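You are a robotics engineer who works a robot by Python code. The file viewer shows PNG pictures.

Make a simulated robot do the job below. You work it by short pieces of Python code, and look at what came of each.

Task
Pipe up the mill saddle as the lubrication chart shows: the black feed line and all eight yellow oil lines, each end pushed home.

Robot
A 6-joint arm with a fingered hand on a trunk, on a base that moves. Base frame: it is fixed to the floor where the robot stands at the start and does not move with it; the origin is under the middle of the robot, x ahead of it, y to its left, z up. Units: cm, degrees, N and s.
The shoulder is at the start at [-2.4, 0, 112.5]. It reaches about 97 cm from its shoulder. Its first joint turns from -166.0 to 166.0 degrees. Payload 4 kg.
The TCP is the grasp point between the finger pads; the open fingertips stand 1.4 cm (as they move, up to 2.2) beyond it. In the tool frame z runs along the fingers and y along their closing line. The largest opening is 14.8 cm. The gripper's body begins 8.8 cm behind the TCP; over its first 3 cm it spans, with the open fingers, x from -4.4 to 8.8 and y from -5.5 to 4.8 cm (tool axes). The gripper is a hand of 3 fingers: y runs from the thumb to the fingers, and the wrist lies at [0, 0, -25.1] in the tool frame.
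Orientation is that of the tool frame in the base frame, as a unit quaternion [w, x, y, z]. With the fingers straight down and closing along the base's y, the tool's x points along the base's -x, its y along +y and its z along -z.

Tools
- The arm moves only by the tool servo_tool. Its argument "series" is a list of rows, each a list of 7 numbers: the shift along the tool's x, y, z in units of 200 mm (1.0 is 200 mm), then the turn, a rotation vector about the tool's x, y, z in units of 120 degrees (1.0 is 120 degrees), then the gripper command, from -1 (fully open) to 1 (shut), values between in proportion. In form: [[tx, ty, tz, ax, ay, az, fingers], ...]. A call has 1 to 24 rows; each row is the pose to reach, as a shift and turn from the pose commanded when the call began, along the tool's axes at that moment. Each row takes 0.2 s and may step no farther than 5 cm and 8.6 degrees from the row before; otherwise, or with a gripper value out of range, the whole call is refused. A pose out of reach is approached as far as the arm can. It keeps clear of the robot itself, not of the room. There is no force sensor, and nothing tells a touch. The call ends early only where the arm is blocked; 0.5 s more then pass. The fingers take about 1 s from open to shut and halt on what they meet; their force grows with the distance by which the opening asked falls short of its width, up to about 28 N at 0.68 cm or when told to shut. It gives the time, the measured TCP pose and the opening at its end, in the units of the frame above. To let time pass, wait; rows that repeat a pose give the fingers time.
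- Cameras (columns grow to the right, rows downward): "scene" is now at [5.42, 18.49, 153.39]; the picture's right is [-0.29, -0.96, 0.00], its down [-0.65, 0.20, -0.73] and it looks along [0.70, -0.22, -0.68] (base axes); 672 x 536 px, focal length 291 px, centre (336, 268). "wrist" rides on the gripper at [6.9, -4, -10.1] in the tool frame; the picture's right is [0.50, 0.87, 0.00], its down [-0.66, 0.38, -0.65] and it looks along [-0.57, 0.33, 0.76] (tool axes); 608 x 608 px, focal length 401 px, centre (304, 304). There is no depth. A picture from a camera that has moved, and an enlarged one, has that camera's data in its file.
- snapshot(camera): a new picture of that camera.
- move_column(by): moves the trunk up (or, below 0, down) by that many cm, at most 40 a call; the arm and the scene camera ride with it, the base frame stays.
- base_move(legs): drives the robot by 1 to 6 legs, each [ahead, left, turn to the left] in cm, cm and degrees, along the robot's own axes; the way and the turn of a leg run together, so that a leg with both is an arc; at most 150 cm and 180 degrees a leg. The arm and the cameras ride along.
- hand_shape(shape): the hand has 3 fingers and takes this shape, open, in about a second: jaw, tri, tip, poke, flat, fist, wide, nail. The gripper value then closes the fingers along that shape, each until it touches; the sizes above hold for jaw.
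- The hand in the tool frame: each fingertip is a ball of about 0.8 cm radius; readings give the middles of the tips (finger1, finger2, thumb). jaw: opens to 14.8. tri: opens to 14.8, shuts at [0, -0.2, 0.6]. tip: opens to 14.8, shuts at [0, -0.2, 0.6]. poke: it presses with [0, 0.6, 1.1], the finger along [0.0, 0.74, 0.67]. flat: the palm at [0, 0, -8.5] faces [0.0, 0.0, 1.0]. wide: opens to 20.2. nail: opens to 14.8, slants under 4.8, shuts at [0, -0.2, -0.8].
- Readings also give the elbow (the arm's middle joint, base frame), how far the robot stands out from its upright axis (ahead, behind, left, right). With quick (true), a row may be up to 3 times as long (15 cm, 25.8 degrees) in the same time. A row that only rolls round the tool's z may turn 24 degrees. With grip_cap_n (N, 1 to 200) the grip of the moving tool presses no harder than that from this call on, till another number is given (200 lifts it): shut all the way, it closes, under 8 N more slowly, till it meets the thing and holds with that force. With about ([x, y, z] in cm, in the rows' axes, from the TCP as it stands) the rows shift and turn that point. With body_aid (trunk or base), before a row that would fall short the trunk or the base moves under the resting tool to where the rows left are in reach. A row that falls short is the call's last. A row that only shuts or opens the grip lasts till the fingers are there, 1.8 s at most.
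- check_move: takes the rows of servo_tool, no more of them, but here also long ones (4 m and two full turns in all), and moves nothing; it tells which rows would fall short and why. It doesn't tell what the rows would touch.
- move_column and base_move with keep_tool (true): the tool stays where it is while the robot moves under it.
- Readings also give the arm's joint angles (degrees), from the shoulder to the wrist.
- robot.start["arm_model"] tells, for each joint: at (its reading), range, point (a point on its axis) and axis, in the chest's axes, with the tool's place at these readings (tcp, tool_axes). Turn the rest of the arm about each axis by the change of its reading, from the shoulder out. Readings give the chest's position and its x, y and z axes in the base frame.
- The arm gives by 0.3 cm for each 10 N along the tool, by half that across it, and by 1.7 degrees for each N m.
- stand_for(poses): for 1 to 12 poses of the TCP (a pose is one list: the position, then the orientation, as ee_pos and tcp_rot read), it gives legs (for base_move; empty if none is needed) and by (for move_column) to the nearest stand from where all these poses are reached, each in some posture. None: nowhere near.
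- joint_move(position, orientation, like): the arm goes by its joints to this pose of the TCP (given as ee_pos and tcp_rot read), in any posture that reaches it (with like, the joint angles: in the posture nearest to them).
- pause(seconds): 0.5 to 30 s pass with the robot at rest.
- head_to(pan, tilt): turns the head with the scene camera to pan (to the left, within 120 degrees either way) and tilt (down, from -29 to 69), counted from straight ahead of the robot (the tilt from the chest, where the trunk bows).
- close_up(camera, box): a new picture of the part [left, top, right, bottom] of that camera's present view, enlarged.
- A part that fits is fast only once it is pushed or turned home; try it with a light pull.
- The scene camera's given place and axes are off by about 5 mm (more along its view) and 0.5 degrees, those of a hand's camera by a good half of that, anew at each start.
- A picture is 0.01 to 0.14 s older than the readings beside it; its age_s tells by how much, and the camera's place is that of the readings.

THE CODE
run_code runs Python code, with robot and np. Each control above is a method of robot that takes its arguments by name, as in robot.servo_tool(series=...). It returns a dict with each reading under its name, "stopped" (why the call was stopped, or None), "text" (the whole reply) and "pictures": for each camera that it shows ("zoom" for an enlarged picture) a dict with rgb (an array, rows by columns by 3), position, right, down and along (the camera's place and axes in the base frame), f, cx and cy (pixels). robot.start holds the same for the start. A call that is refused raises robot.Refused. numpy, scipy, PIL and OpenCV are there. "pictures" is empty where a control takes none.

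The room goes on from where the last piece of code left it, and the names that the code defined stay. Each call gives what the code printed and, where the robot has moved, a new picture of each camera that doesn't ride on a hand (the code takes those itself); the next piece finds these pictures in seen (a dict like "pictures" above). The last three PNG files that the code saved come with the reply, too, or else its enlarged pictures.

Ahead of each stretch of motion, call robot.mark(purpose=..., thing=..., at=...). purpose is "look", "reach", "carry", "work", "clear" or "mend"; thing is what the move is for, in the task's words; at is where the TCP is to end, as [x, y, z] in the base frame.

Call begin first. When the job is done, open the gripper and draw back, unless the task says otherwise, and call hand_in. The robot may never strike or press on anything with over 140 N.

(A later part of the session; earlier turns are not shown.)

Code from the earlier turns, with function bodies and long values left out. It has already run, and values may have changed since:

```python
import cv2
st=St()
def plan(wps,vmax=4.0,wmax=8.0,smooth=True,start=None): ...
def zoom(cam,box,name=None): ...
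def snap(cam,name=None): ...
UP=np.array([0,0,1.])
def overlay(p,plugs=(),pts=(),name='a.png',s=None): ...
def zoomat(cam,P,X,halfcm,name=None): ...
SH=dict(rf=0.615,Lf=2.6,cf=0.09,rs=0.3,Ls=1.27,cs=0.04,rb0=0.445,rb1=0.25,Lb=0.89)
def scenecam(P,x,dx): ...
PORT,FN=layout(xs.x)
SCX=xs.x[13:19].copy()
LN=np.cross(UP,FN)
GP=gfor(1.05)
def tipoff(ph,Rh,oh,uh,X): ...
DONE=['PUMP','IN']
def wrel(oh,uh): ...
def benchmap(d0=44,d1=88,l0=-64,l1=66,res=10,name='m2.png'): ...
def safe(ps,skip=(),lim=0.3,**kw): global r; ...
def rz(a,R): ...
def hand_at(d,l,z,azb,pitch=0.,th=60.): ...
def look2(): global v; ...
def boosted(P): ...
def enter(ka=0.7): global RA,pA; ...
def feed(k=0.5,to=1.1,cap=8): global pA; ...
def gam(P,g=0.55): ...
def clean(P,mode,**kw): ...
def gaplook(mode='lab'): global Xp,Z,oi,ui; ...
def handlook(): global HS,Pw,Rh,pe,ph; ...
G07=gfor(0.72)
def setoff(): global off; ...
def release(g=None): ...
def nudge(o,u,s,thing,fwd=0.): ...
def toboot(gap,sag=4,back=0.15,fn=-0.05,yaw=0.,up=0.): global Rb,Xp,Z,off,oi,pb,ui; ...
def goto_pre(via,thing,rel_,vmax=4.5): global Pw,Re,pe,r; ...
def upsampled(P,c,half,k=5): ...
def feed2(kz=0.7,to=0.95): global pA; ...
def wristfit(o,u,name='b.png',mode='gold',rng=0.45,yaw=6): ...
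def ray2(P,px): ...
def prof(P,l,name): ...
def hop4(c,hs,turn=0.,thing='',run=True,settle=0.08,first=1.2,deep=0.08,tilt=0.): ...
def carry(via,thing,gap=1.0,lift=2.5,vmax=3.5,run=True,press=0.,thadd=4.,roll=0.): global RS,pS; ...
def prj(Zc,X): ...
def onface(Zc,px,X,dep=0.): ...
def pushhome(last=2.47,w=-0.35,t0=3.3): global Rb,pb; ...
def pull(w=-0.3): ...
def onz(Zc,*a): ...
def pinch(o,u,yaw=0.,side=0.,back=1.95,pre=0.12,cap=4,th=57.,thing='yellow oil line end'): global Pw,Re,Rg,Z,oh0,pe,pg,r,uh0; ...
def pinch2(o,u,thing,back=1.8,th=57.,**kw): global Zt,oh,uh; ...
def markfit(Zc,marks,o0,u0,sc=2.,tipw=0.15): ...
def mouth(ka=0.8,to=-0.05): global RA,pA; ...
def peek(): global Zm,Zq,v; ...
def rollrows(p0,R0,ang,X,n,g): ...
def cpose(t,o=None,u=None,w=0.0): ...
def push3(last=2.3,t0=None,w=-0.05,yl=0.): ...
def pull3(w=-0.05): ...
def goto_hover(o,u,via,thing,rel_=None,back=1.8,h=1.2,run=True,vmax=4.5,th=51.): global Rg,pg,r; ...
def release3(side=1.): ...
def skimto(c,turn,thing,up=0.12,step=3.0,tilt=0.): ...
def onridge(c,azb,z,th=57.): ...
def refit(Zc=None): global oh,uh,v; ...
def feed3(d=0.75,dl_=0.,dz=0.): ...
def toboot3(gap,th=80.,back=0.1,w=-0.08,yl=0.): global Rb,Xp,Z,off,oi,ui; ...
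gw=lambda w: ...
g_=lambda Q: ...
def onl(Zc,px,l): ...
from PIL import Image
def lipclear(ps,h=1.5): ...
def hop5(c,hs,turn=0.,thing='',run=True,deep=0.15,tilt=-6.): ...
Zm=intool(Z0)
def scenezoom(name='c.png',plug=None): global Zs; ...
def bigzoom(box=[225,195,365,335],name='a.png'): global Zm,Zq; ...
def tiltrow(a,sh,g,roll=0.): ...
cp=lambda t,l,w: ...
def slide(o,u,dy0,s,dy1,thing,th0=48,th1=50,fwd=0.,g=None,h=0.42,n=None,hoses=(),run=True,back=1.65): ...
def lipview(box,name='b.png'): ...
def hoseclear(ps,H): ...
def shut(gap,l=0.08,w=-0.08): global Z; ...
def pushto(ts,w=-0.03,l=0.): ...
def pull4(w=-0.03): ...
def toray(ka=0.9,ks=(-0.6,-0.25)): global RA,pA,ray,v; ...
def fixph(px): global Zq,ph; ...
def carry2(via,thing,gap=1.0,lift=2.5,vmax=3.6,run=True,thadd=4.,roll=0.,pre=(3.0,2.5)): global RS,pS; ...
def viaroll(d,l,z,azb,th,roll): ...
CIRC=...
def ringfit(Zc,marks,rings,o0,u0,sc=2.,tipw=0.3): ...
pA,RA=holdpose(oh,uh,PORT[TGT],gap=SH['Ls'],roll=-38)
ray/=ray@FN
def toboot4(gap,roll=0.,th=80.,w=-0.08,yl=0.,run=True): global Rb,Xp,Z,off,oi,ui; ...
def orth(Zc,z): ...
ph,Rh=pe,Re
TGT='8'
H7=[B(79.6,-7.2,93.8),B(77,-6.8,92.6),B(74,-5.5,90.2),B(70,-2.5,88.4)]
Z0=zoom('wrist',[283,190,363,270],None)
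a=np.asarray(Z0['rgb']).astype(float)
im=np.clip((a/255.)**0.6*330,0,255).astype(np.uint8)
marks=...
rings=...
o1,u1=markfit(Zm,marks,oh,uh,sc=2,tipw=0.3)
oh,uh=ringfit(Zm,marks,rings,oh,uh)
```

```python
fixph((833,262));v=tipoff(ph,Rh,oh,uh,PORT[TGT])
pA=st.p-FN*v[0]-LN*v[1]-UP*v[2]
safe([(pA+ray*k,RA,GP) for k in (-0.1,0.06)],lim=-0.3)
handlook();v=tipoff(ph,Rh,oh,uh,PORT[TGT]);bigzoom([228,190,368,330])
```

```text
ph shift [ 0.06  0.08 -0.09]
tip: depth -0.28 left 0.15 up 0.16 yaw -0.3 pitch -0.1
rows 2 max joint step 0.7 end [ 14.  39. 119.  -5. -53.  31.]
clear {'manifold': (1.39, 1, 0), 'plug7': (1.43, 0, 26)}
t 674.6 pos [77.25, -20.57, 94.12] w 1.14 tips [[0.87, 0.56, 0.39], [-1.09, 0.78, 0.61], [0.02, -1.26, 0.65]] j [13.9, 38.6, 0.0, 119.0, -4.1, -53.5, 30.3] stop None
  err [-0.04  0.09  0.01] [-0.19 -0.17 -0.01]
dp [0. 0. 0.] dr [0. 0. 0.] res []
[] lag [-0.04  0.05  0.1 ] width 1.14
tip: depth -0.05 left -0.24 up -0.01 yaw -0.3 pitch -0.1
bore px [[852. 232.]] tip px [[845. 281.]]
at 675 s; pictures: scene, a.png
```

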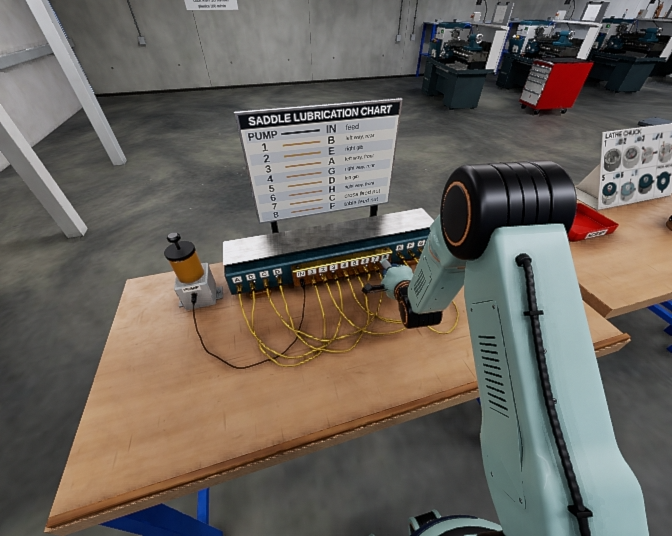

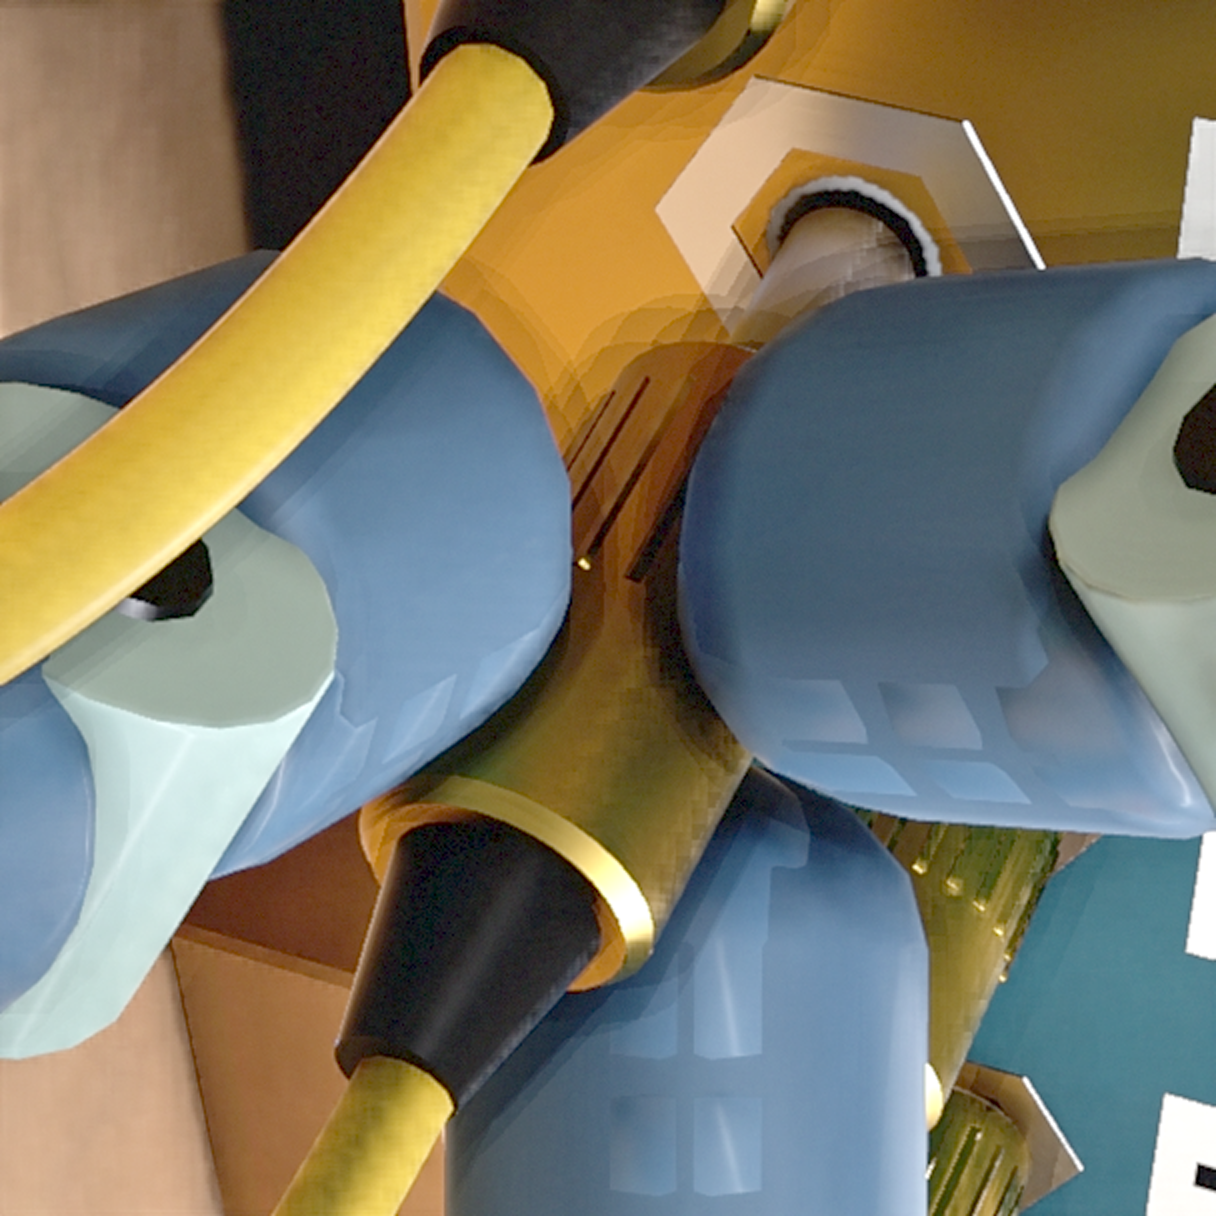

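```python
p0=st.p+LN*0.12
safe([(p0+FN*0.12,RA,GP),(p0+FN*0.3,RA,G07),(p0+FN*0.5,RA,G07),(p0+FN*0.65,RA,G07)],lim=-0.5,grip_cap_n=7)
handlook();bigzoom([228,190,368,330])
```

```text
rows 4 max joint step 0.4 end [ 14.  39. 118.  -4. -52.  31.]
clear {'manifold': (0.8, 3, 0), 'plug7': (1.19, 3, 27)}
t 675.9 pos [77.64, -20.44, 94.0] w 1.01 tips [[0.79, 0.43, 0.37], [-1.13, 0.64, 0.61], [0.0, -1.2, 0.63]] j [13.6, 38.9, 0.0, 118.3, -3.8, -53.1, 30.2] stop None
  err [-0.31  0.18 -0.11] [-0.19 -0.17 -0.01]
dp [0. 0. 0.] dr [0. 0. 0.] res []
[] lag [-0.32  0.09  0.03] width 1.01
bore px [[837. 314.]] tip px [[845. 281.]]
at 676 s; pictures: scene, a.png
```

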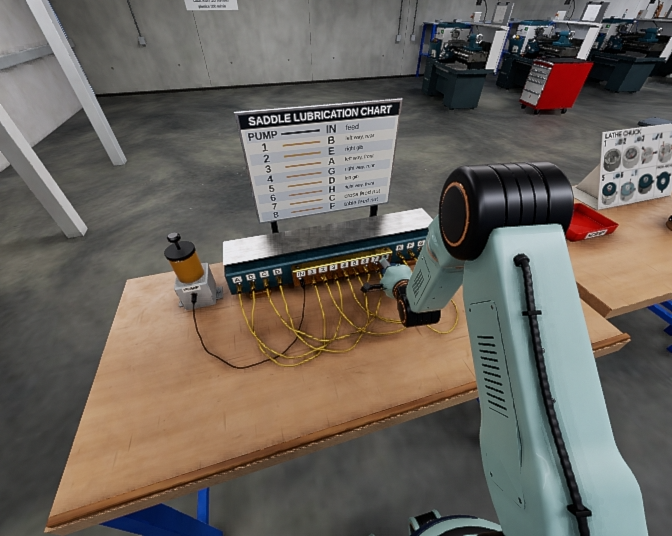

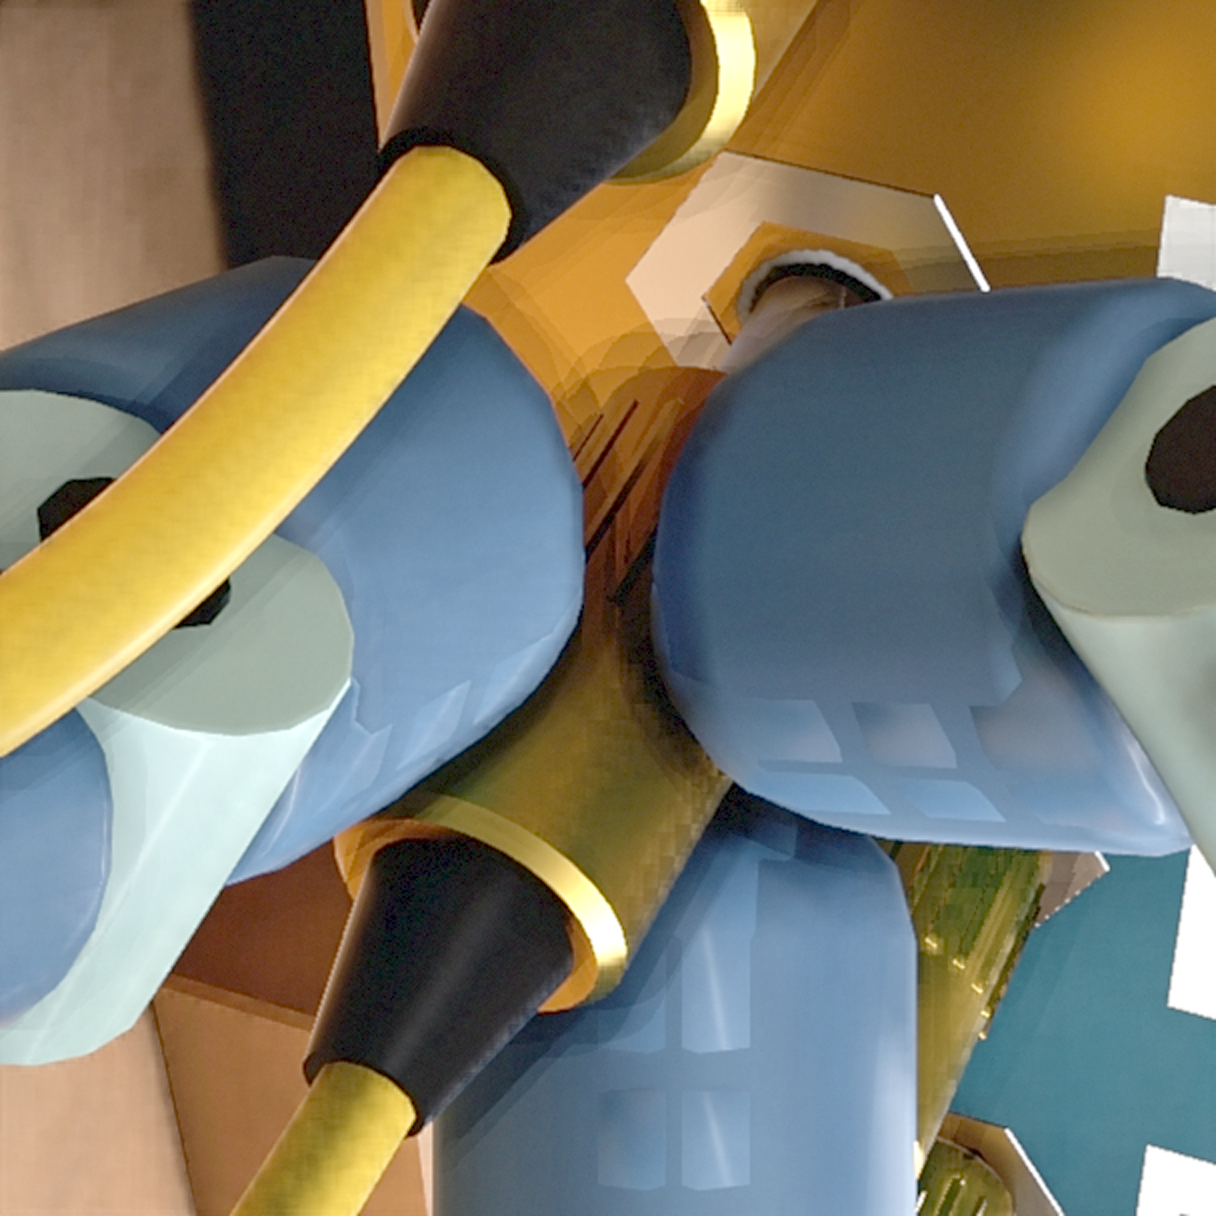

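```python
fixph((820,327))
marks={0:[(727,360),(745,325)],
1:[(612,392),(640,373),(680,366),(720,372),(575,450),(335,845),(340,875),(735,780),(680,880),(627,965),(605,996),(565,1011)],
2:[(350,920),(325,1000),(305,1068),(418,1132),(490,1055),(555,990)]}
rings={'A':[(420,792),(480,806),(540,840),(590,885),(618,930)],'B':[(400,818),(460,826),(525,863),(572,910),(595,955)],'C':[(390,848),(440,838),(495,851),(545,893),(570,940)]}
o1,u1=ringfit(Zm,marks,rings,oh,uh);v1=tipoff(ph,Rh,o1,u1,PORT[TGT]);print('gap',SH['Ls']-v1[0])
for ro in (0,-10): toboot4(0.85,roll=ro,run=False)
```

```text
ph shift [0.07 0.03 0.05]
[62.52  1.43  1.73 -0.37 -0.06] sd [0.44 0.35 0.04 0.04 0.03] [-1.2, -0.1, 0.9, 0.5, 0.3, -0.3, 0.5, 0.3, 1.1, 0.8, 1.2, -0.3, 0.1, 0.9, -0.5, -0.6, -0.9, -0.4, -1.2, -0.9, -1.4, -1.0, -1.5, -1.4, -1.1, 1.2, 1.8, 0.6, 0.0, 0.5, -2.3, 0.4, 2.7, 1.3, -0.6, -0.2, -0.1, -0.9]
tip: depth 0.29 left 0.07 up 0.05 yaw 2.8 pitch 2.5
gap 0.9762901733792713
clear {'manifold': (0.68, 0, 0), 'plug7': (1.28, 0, 26)}
rows 3 max joint step 11.8 end [ 18.  47. 120. -14. -76.  33.]
clear {'manifold': (0.85, 0, 0), 'plug7': (1.32, 0, 1)}
rows 3 max joint step 9.2 end [ 17.  47. 120. -11. -77.  22.]
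at 676 s; pictures: scene
```

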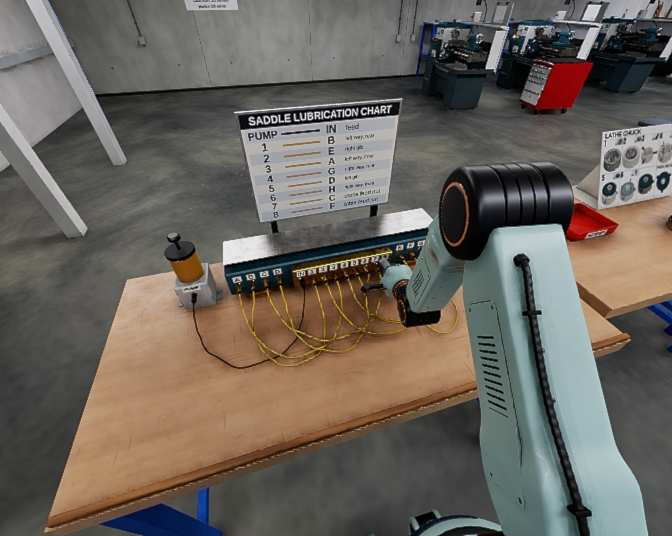

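```python
p0=st.p+LN*0.1+UP*0.1
safe([(p0+FN*0.15,RA,G07),(p0+FN*0.33,RA,G07)],lim=-0.5,grip_cap_n=9)
handlook();bigzoom([228,190,368,330])
```

```text
rows 2 max joint step 1.1 end [ 13.  39. 117.  -4. -52.  30.]
clear {'manifold': (0.47, 1, 0), 'plug7': (0.93, 1, 27)}
t 676.6 pos [77.95, -20.38, 94.16] w 0.96 tips [[0.7, 0.44, 0.47], [-1.0, 0.71, 0.57], [0.0, -1.2, 0.63]] j [13.2, 38.9, 0.0, 117.7, -3.3, -52.4, 30.0] stop None
  err [-0.34  0.18 -0.05] [-0.13 -0.07 -0.17]
dp [0. 0. 0.] dr [0. 0. 0.] res []
[] lag [-0.32  0.12  0.14] width 0.96
bore px [[766. 375.]] tip px [[845. 281.]]
at 677 s; pictures: scene, a.png
```

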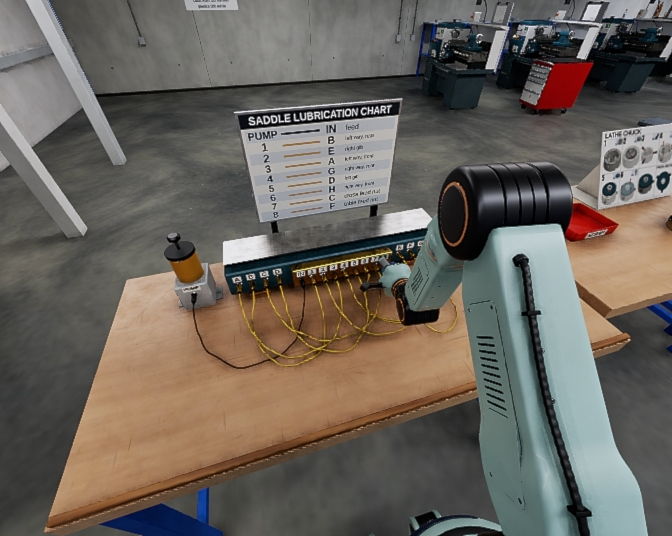

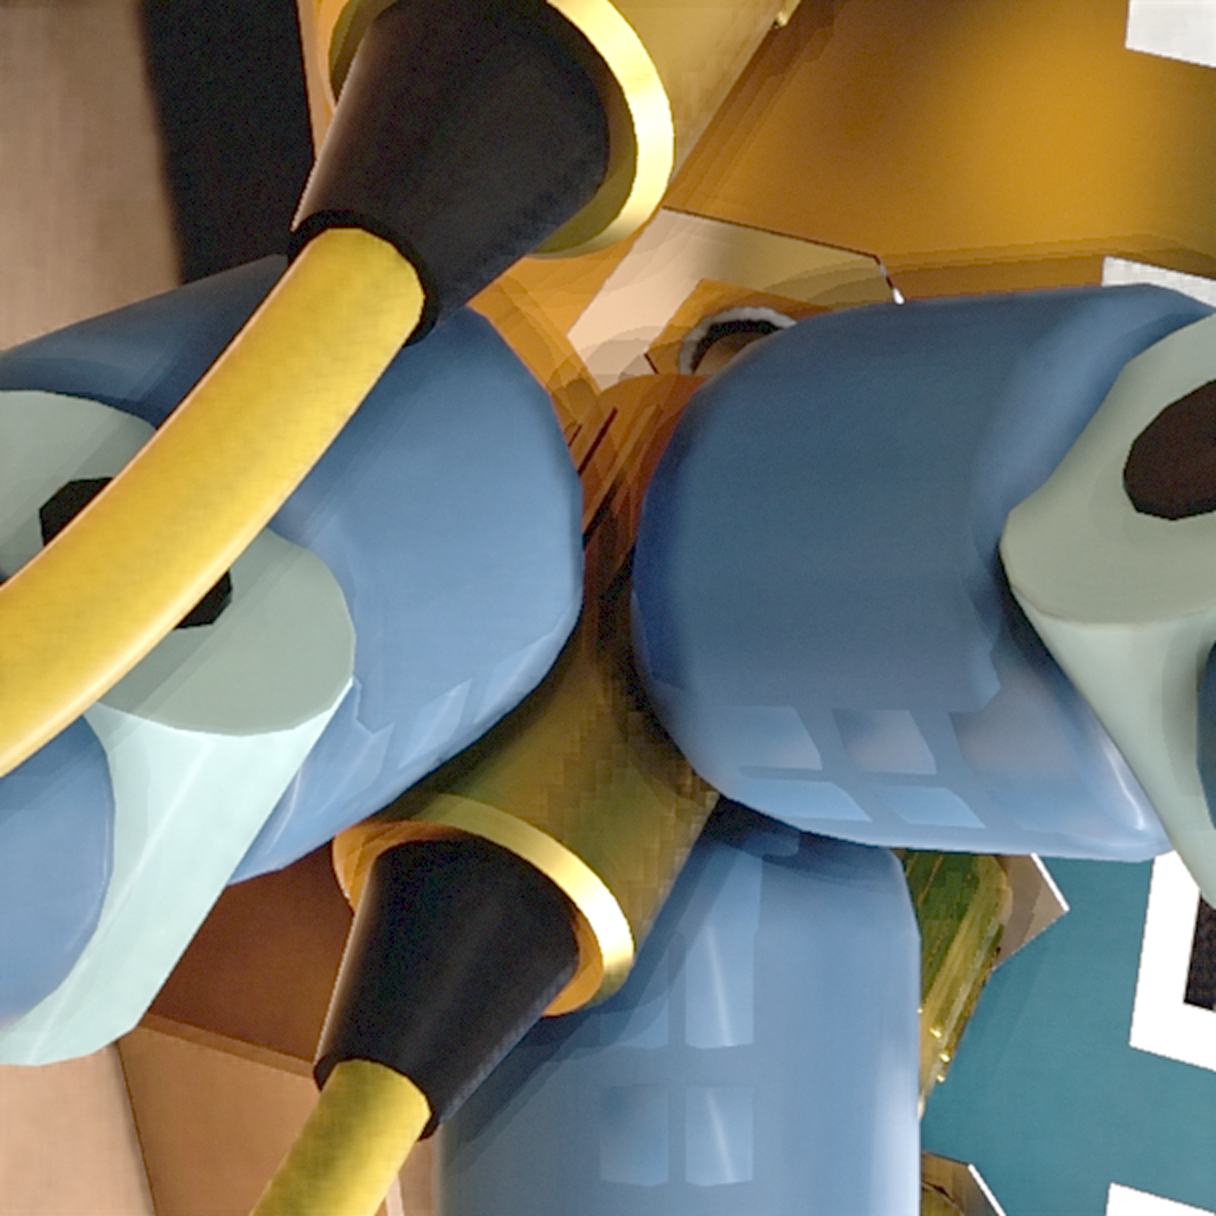

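```python
toboot3(0.68)
```

```text
rows 3 max joint step 12.4 end [ 18.  47. 120. -14. -75.  33.]
clear {'manifold': (0.34, 0, 0), 'plug7': (1.07, 0, 26)}
t 678.1 pos [75.91, -20.23, 93.85] w 1.95 tips [[1.49, 0.92, 0.54], [-1.56, 0.86, 0.57], [-0.05, -1.67, 0.57]] j [17.7, 46.4, 0.0, 120.4, -13.8, -75.6, 32.5] stop None
  err [-0.06  0.16  0.1 ] [-0.28  0.05  0.09]
dp [0. 0. 0.] dr [0. 0. 0.] res []
[] lag [-0.03  0.17  0.11] width 1.95
gap 0.69 sag 0.8 yaw -0.3 {'n': 158, 'good': 86, 'rms': 0.006403915459979643} 0.526
[[-3.67, 0.95, 1.5], [-4.15, -1.63, 0.1], [-4.18, 0.98, -1.5]] [[-4.06  0.1  -0.04]]
at 678 s; pictures: scene, a.png
```

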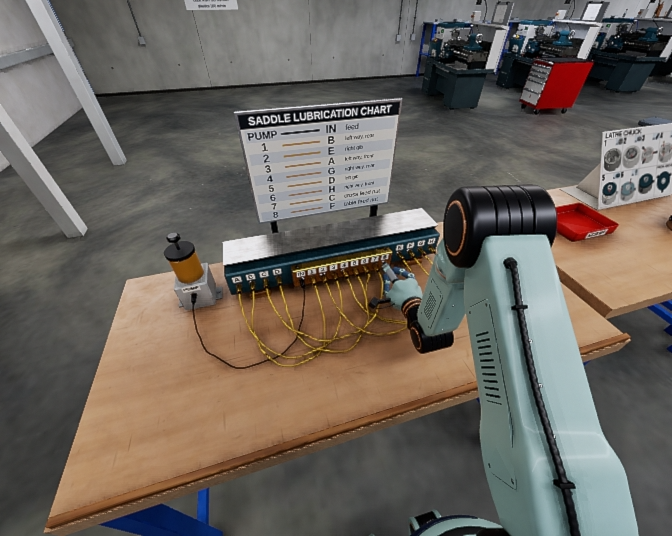

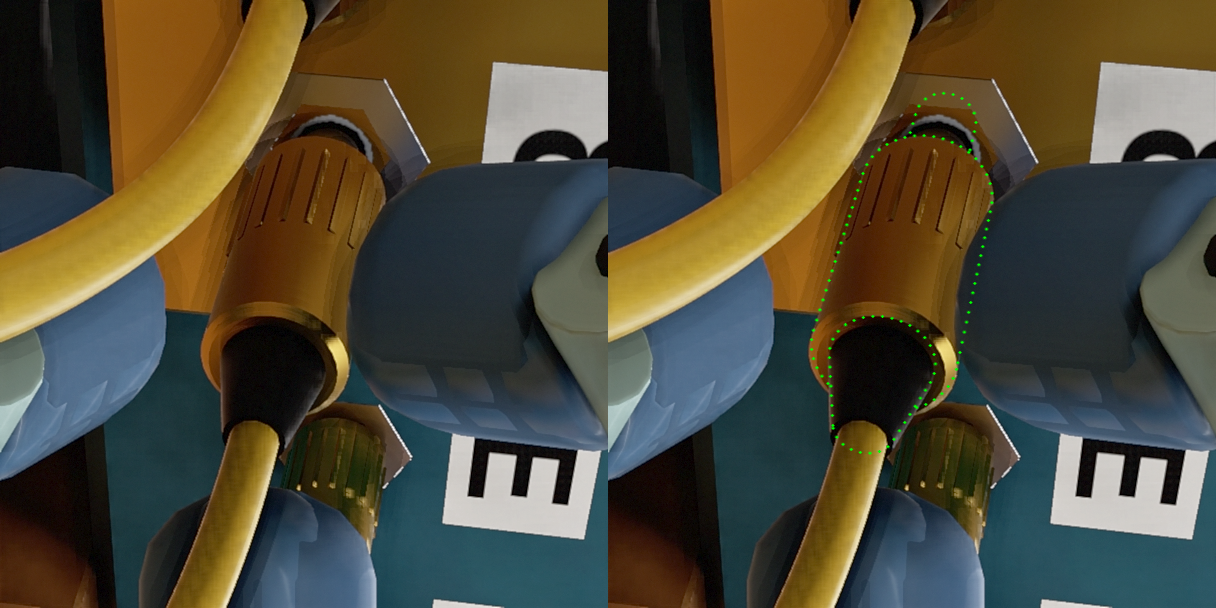

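```python
Rr=shut(0.69,l=-0.03,w=-0.1)
if Rr.max()<1.05:
    pushto((4.0,3.65,3.3,2.95),w=-0.08,l=-0.04)
```

```text
rows 3 max joint step 0.4 end [ 18.  46. 121. -14. -76.  33.]
clear {'plug7': (1.91, 0, 0)}
t 679.5 pos [75.49, -20.23, 93.86] w 0.0 tips [[0.77, 0.42, 0.83], [-0.83, 0.51, 0.8], [0.01, -0.79, 0.65]] j [18.0, 46.3, 0.0, 121.1, -14.1, -76.3, 32.4] stop None
  err [-0.14  0.17  0.12] [-0.28 -0.09  0.17]
R [0.85 0.95 0.76] width 0.0
rows 4 max joint step 1.1 end [ 18.  47. 118. -14. -74.  33.]
clear {'plug7': (1.66, 3, 2), 'manifold': (1.98, 3, 0)}
t 680.6 pos [76.35, -20.42, 93.92] w 0.0 tips [[0.67, 0.33, 0.9], [-0.83, 0.51, 0.8], [0.01, -0.79, 0.65]] j [17.8, 46.6, 0.0, 119.3, -14.0, -74.9, 32.8] stop None
  err [-0.68  0.17  0.16] [-0.25 -0.17  0.21]
dp [0. 0. 0.] dr [0. 0. 0.] res []
[] lag [-0.7   0.1   0.21] tips [[-3.27, 0.41, 0.7], [-3.4, -0.92, 0.1], [-3.57, 0.37, -0.6]]
at 681 s; pictures: scene, a.png
```

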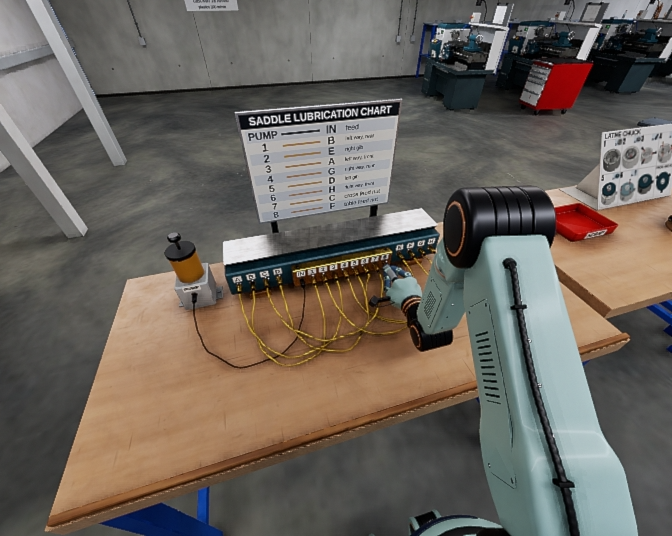

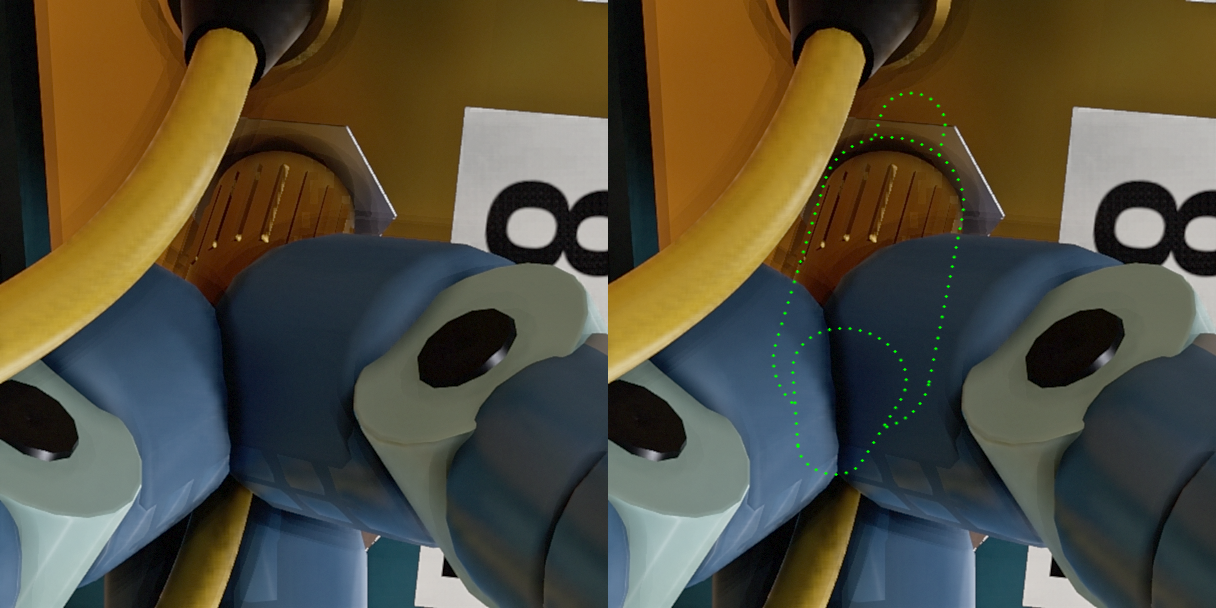

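```python
pushto((2.65,2.4),w=-0.11,l=-0.04)
a1=np.array(Image.open('a.png'))[:,:608]
robot.mark(purpose='work',thing='yellow oil line end in port 8 (light pull check)',at=cpose(3.9,w=-0.08).tolist())
pushto((3.15,3.65,3.9),w=-0.1,l=-0.04)
a2=np.array(Image.open('a.png'))[:,:608]
Image.fromarray(np.hstack([a1,a2])).save('a.png')
```

```text
rows 2 max joint step 1.9 end [ 17.  47. 117. -14. -73.  33.]
clear {'manifold': (1.43, 1, 0), 'plug7': (1.56, 1, 0)}
t 681.5 pos [76.39, -20.28, 94.02] w 0.0 tips [[0.63, 0.15, 0.67], [-0.83, 0.51, 0.8], [-0.07, -0.72, 0.71]] j [17.6, 46.7, 0.0, 119.0, -13.9, -74.7, 32.9] stop None
  err [-1.19  0.38  0.29] [-0.23 -0.28  0.17]
dp [0. 0. 0.] dr [0. 0. 0.] res []
[] lag [-1.2   0.16  0.28] tips [[-3.36, 0.42, 0.56], [-3.39, -0.89, 0.16], [-3.46, 0.41, -0.44]]
rows 3 max joint step 1.0 end [ 18.  47. 119. -14. -75.  33.]
clear {'manifold': (2.18, 0, 0), 'plug7': (1.66, 0, 1)}
t 682.6 pos [76.02, -20.36, 93.83] w 0.0 tips [[0.49, 0.15, 0.68], [-0.83, 0.51, 0.8], [0.02, -0.73, 0.71]] j [18.0, 46.4, 0.0, 120.1, -14.2, -75.6, 32.6] stop None
  err [-0.07  0.11  0.09] [-0.17 -0.14  0.27]
dp [0. 0. 0.] dr [0. 0. 0.] res []
[] lag [-0.05  0.    0.2 ] tips [[-3.71, 0.18, 0.49], [-3.76, -1.04, 0.09], [-3.82, 0.26, -0.61]]
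at 683 s; pictures: scene, a.png
```

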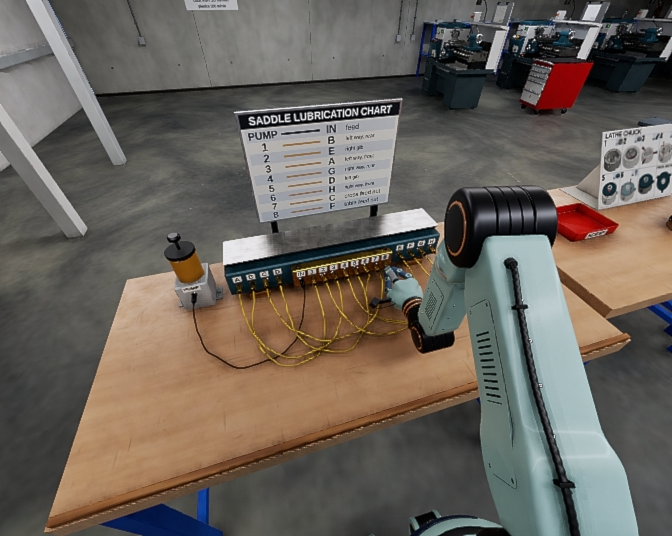

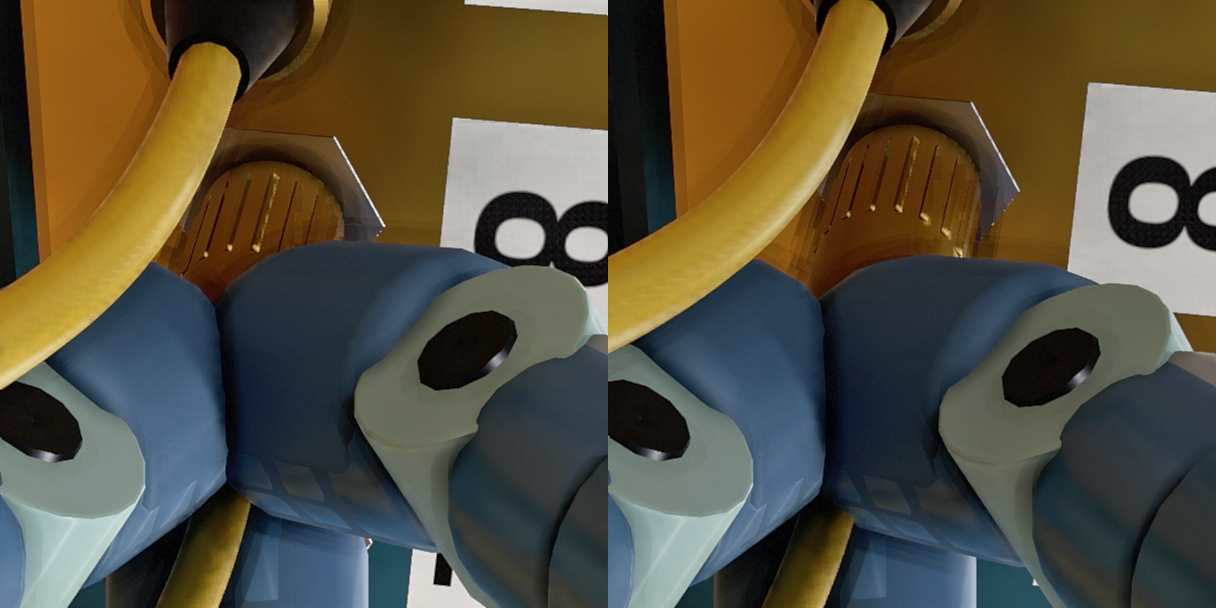

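```python
DONE.append('8')
rel_=release3(0.4)
pF,RF,_=viaroll(64,-15,108,0,62,0)
ps=rel_+plan([(pF,RF,-1.)],start=rel_[-1],vmax=4.0)
print([round(p[2],2) for p in ps]);print(hoseclear(ps[1:],H7))
robot.mark(purpose='clear',thing='yellow oil line end in port 8',at=pF.tolist())
safe(ps,lim=0.3,grip_cap_n=200)
Pw=snap('wrist');Image.fromarray(np.asarray(Pw['rgb']).astype(np.uint8)).save('a.png')
benchmap(44,92,-45,55,res=12)
```

```text
[0.75, 0.75, 0.75, 0.75, 0.56, 0.17, -0.22, -0.61, -0.88, -1.0]
(1.22, 26)
rows 10 max joint step 14.6 end [ 37.   6. 138. -55. -43.  92.]
clear {'manifold': (2.78, 0, 0), 'plug7': (1.66, 0, 0), 'plug8': (0.33, 0, 0)}
t 685.7 pos [61.34, -23.09, 109.02] w 13.54 tips [[6.9, 4.06, 0.59], [-6.89, 4.04, 0.55], [0.09, -8.06, 0.62]] j [37.3, 5.7, 0.0, 137.5, -55.1, -43.4, 91.4] stop None
  err [-0.07  0.01  0.14] [-0.32 -0.1   0.12]
at 686 s; pictures: scene, a.png, m2.png
```

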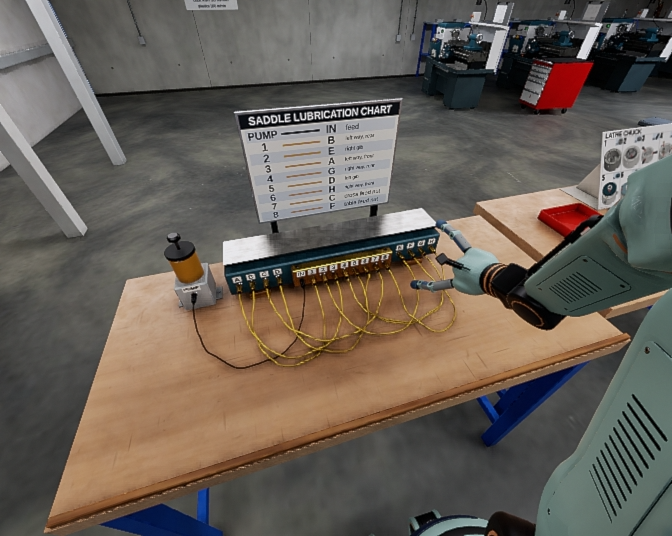

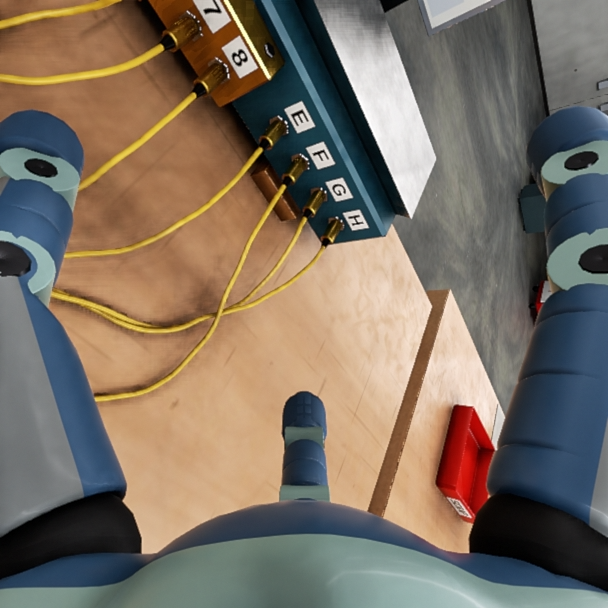

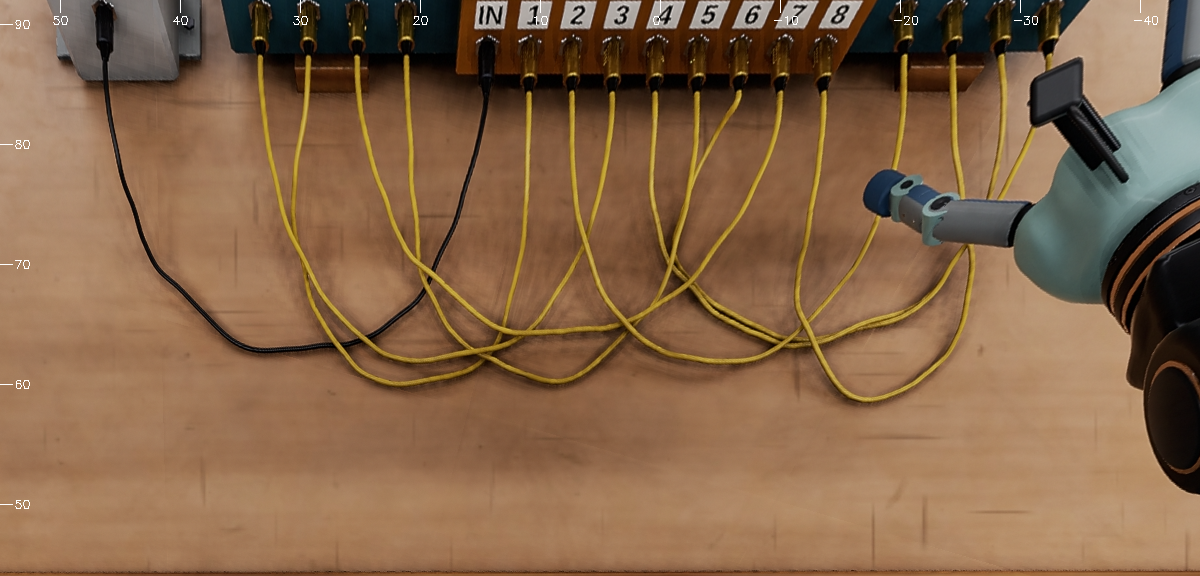

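```python
Ps=snap('scene')
def zz(X,h):
    return np.asarray(zoomat('scene',Ps,X,h,None)['rgb']).astype(np.uint8)
def br(a): return np.clip((a/255.)**0.7*275,0,255).astype(np.uint8)
c=np.asarray(robot.close_up(camera='scene',box=[228,90,410,235])['pictures']['zoom']['rgb']).astype(np.uint8)
Image.fromarray(c).save('c.png')
def zb(X,hw=56):
    x,y=prj(scenecam(Ps,SCX,0),X)[0];return np.asarray(robot.close_up(camera='scene',box=[x-hw,y-hw*0.8,x+hw,y+hw*0.8])['pictures']['zoom']['rgb']).astype(np.uint8)
t=[zb((PORT['PUMP']+PORT['D'])/2-FN*1.5),zb((PORT['IN']+PORT['8'])/2-FN*1.5)]
Image.fromarray(cv2.resize(br(np.hstack([a[120:400] for a in t])),None,fx=1.4,fy=1.4,interpolation=cv2.INTER_CUBIC)).save('a.png')
Zw=zoom('wrist',[150,10,400,260],None);Image.fromarray(cv2.resize(br(np.asarray(Zw['rgb'])),None,fx=1.6,fy=1.6,interpolation=cv2.INTER_CUBIC)).save('b.png')
```

```text
at 686 s; pictures: c.png, a.png, b.png
```

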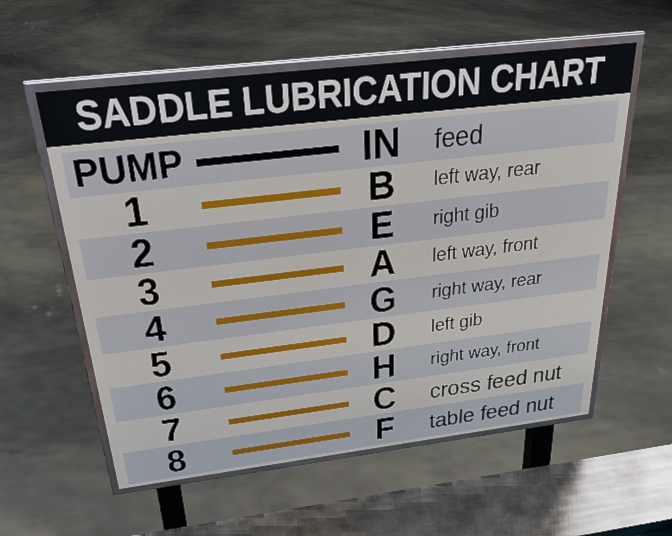

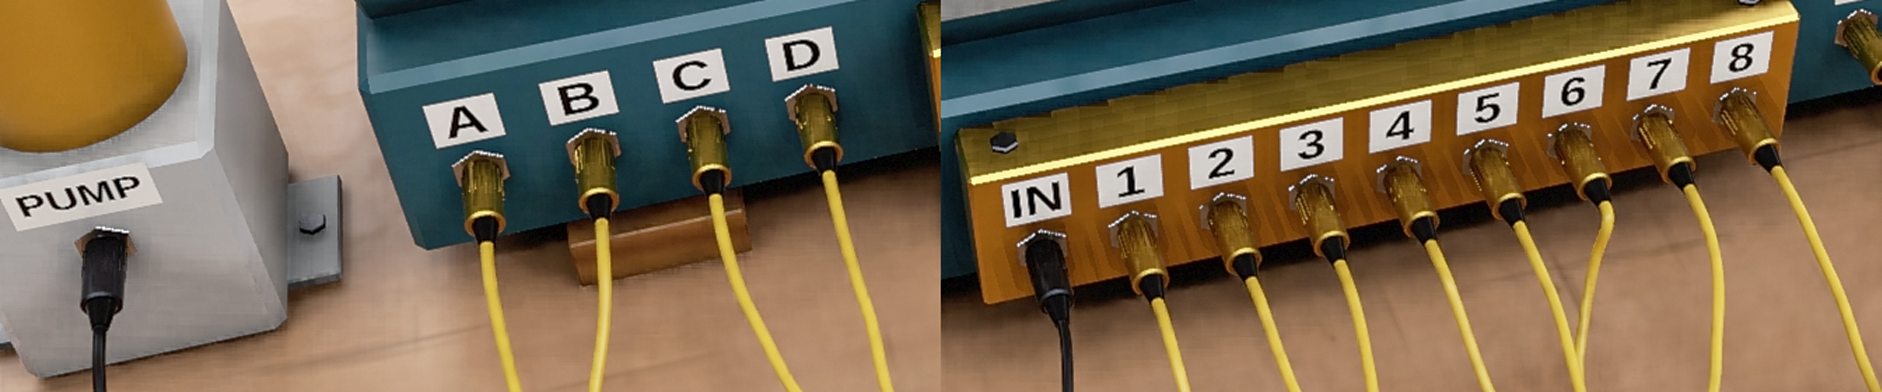

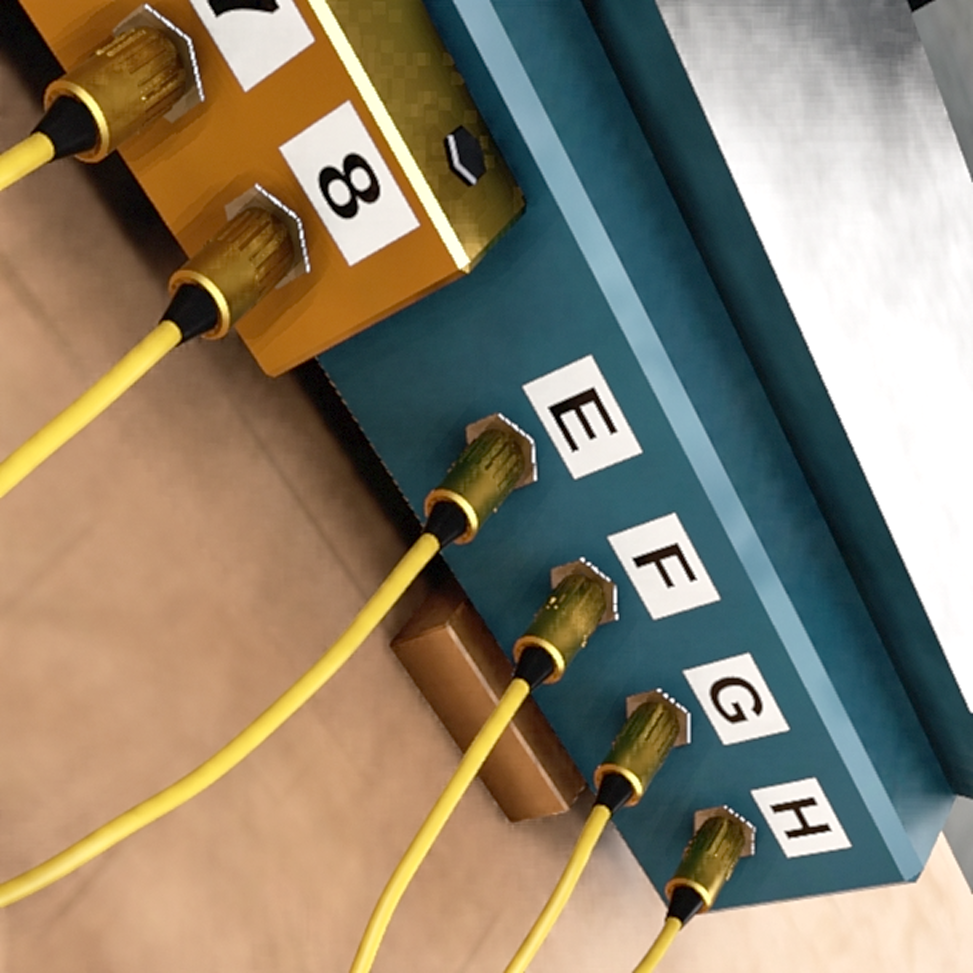

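Request:
hand_in()

```text
Handed in.
```

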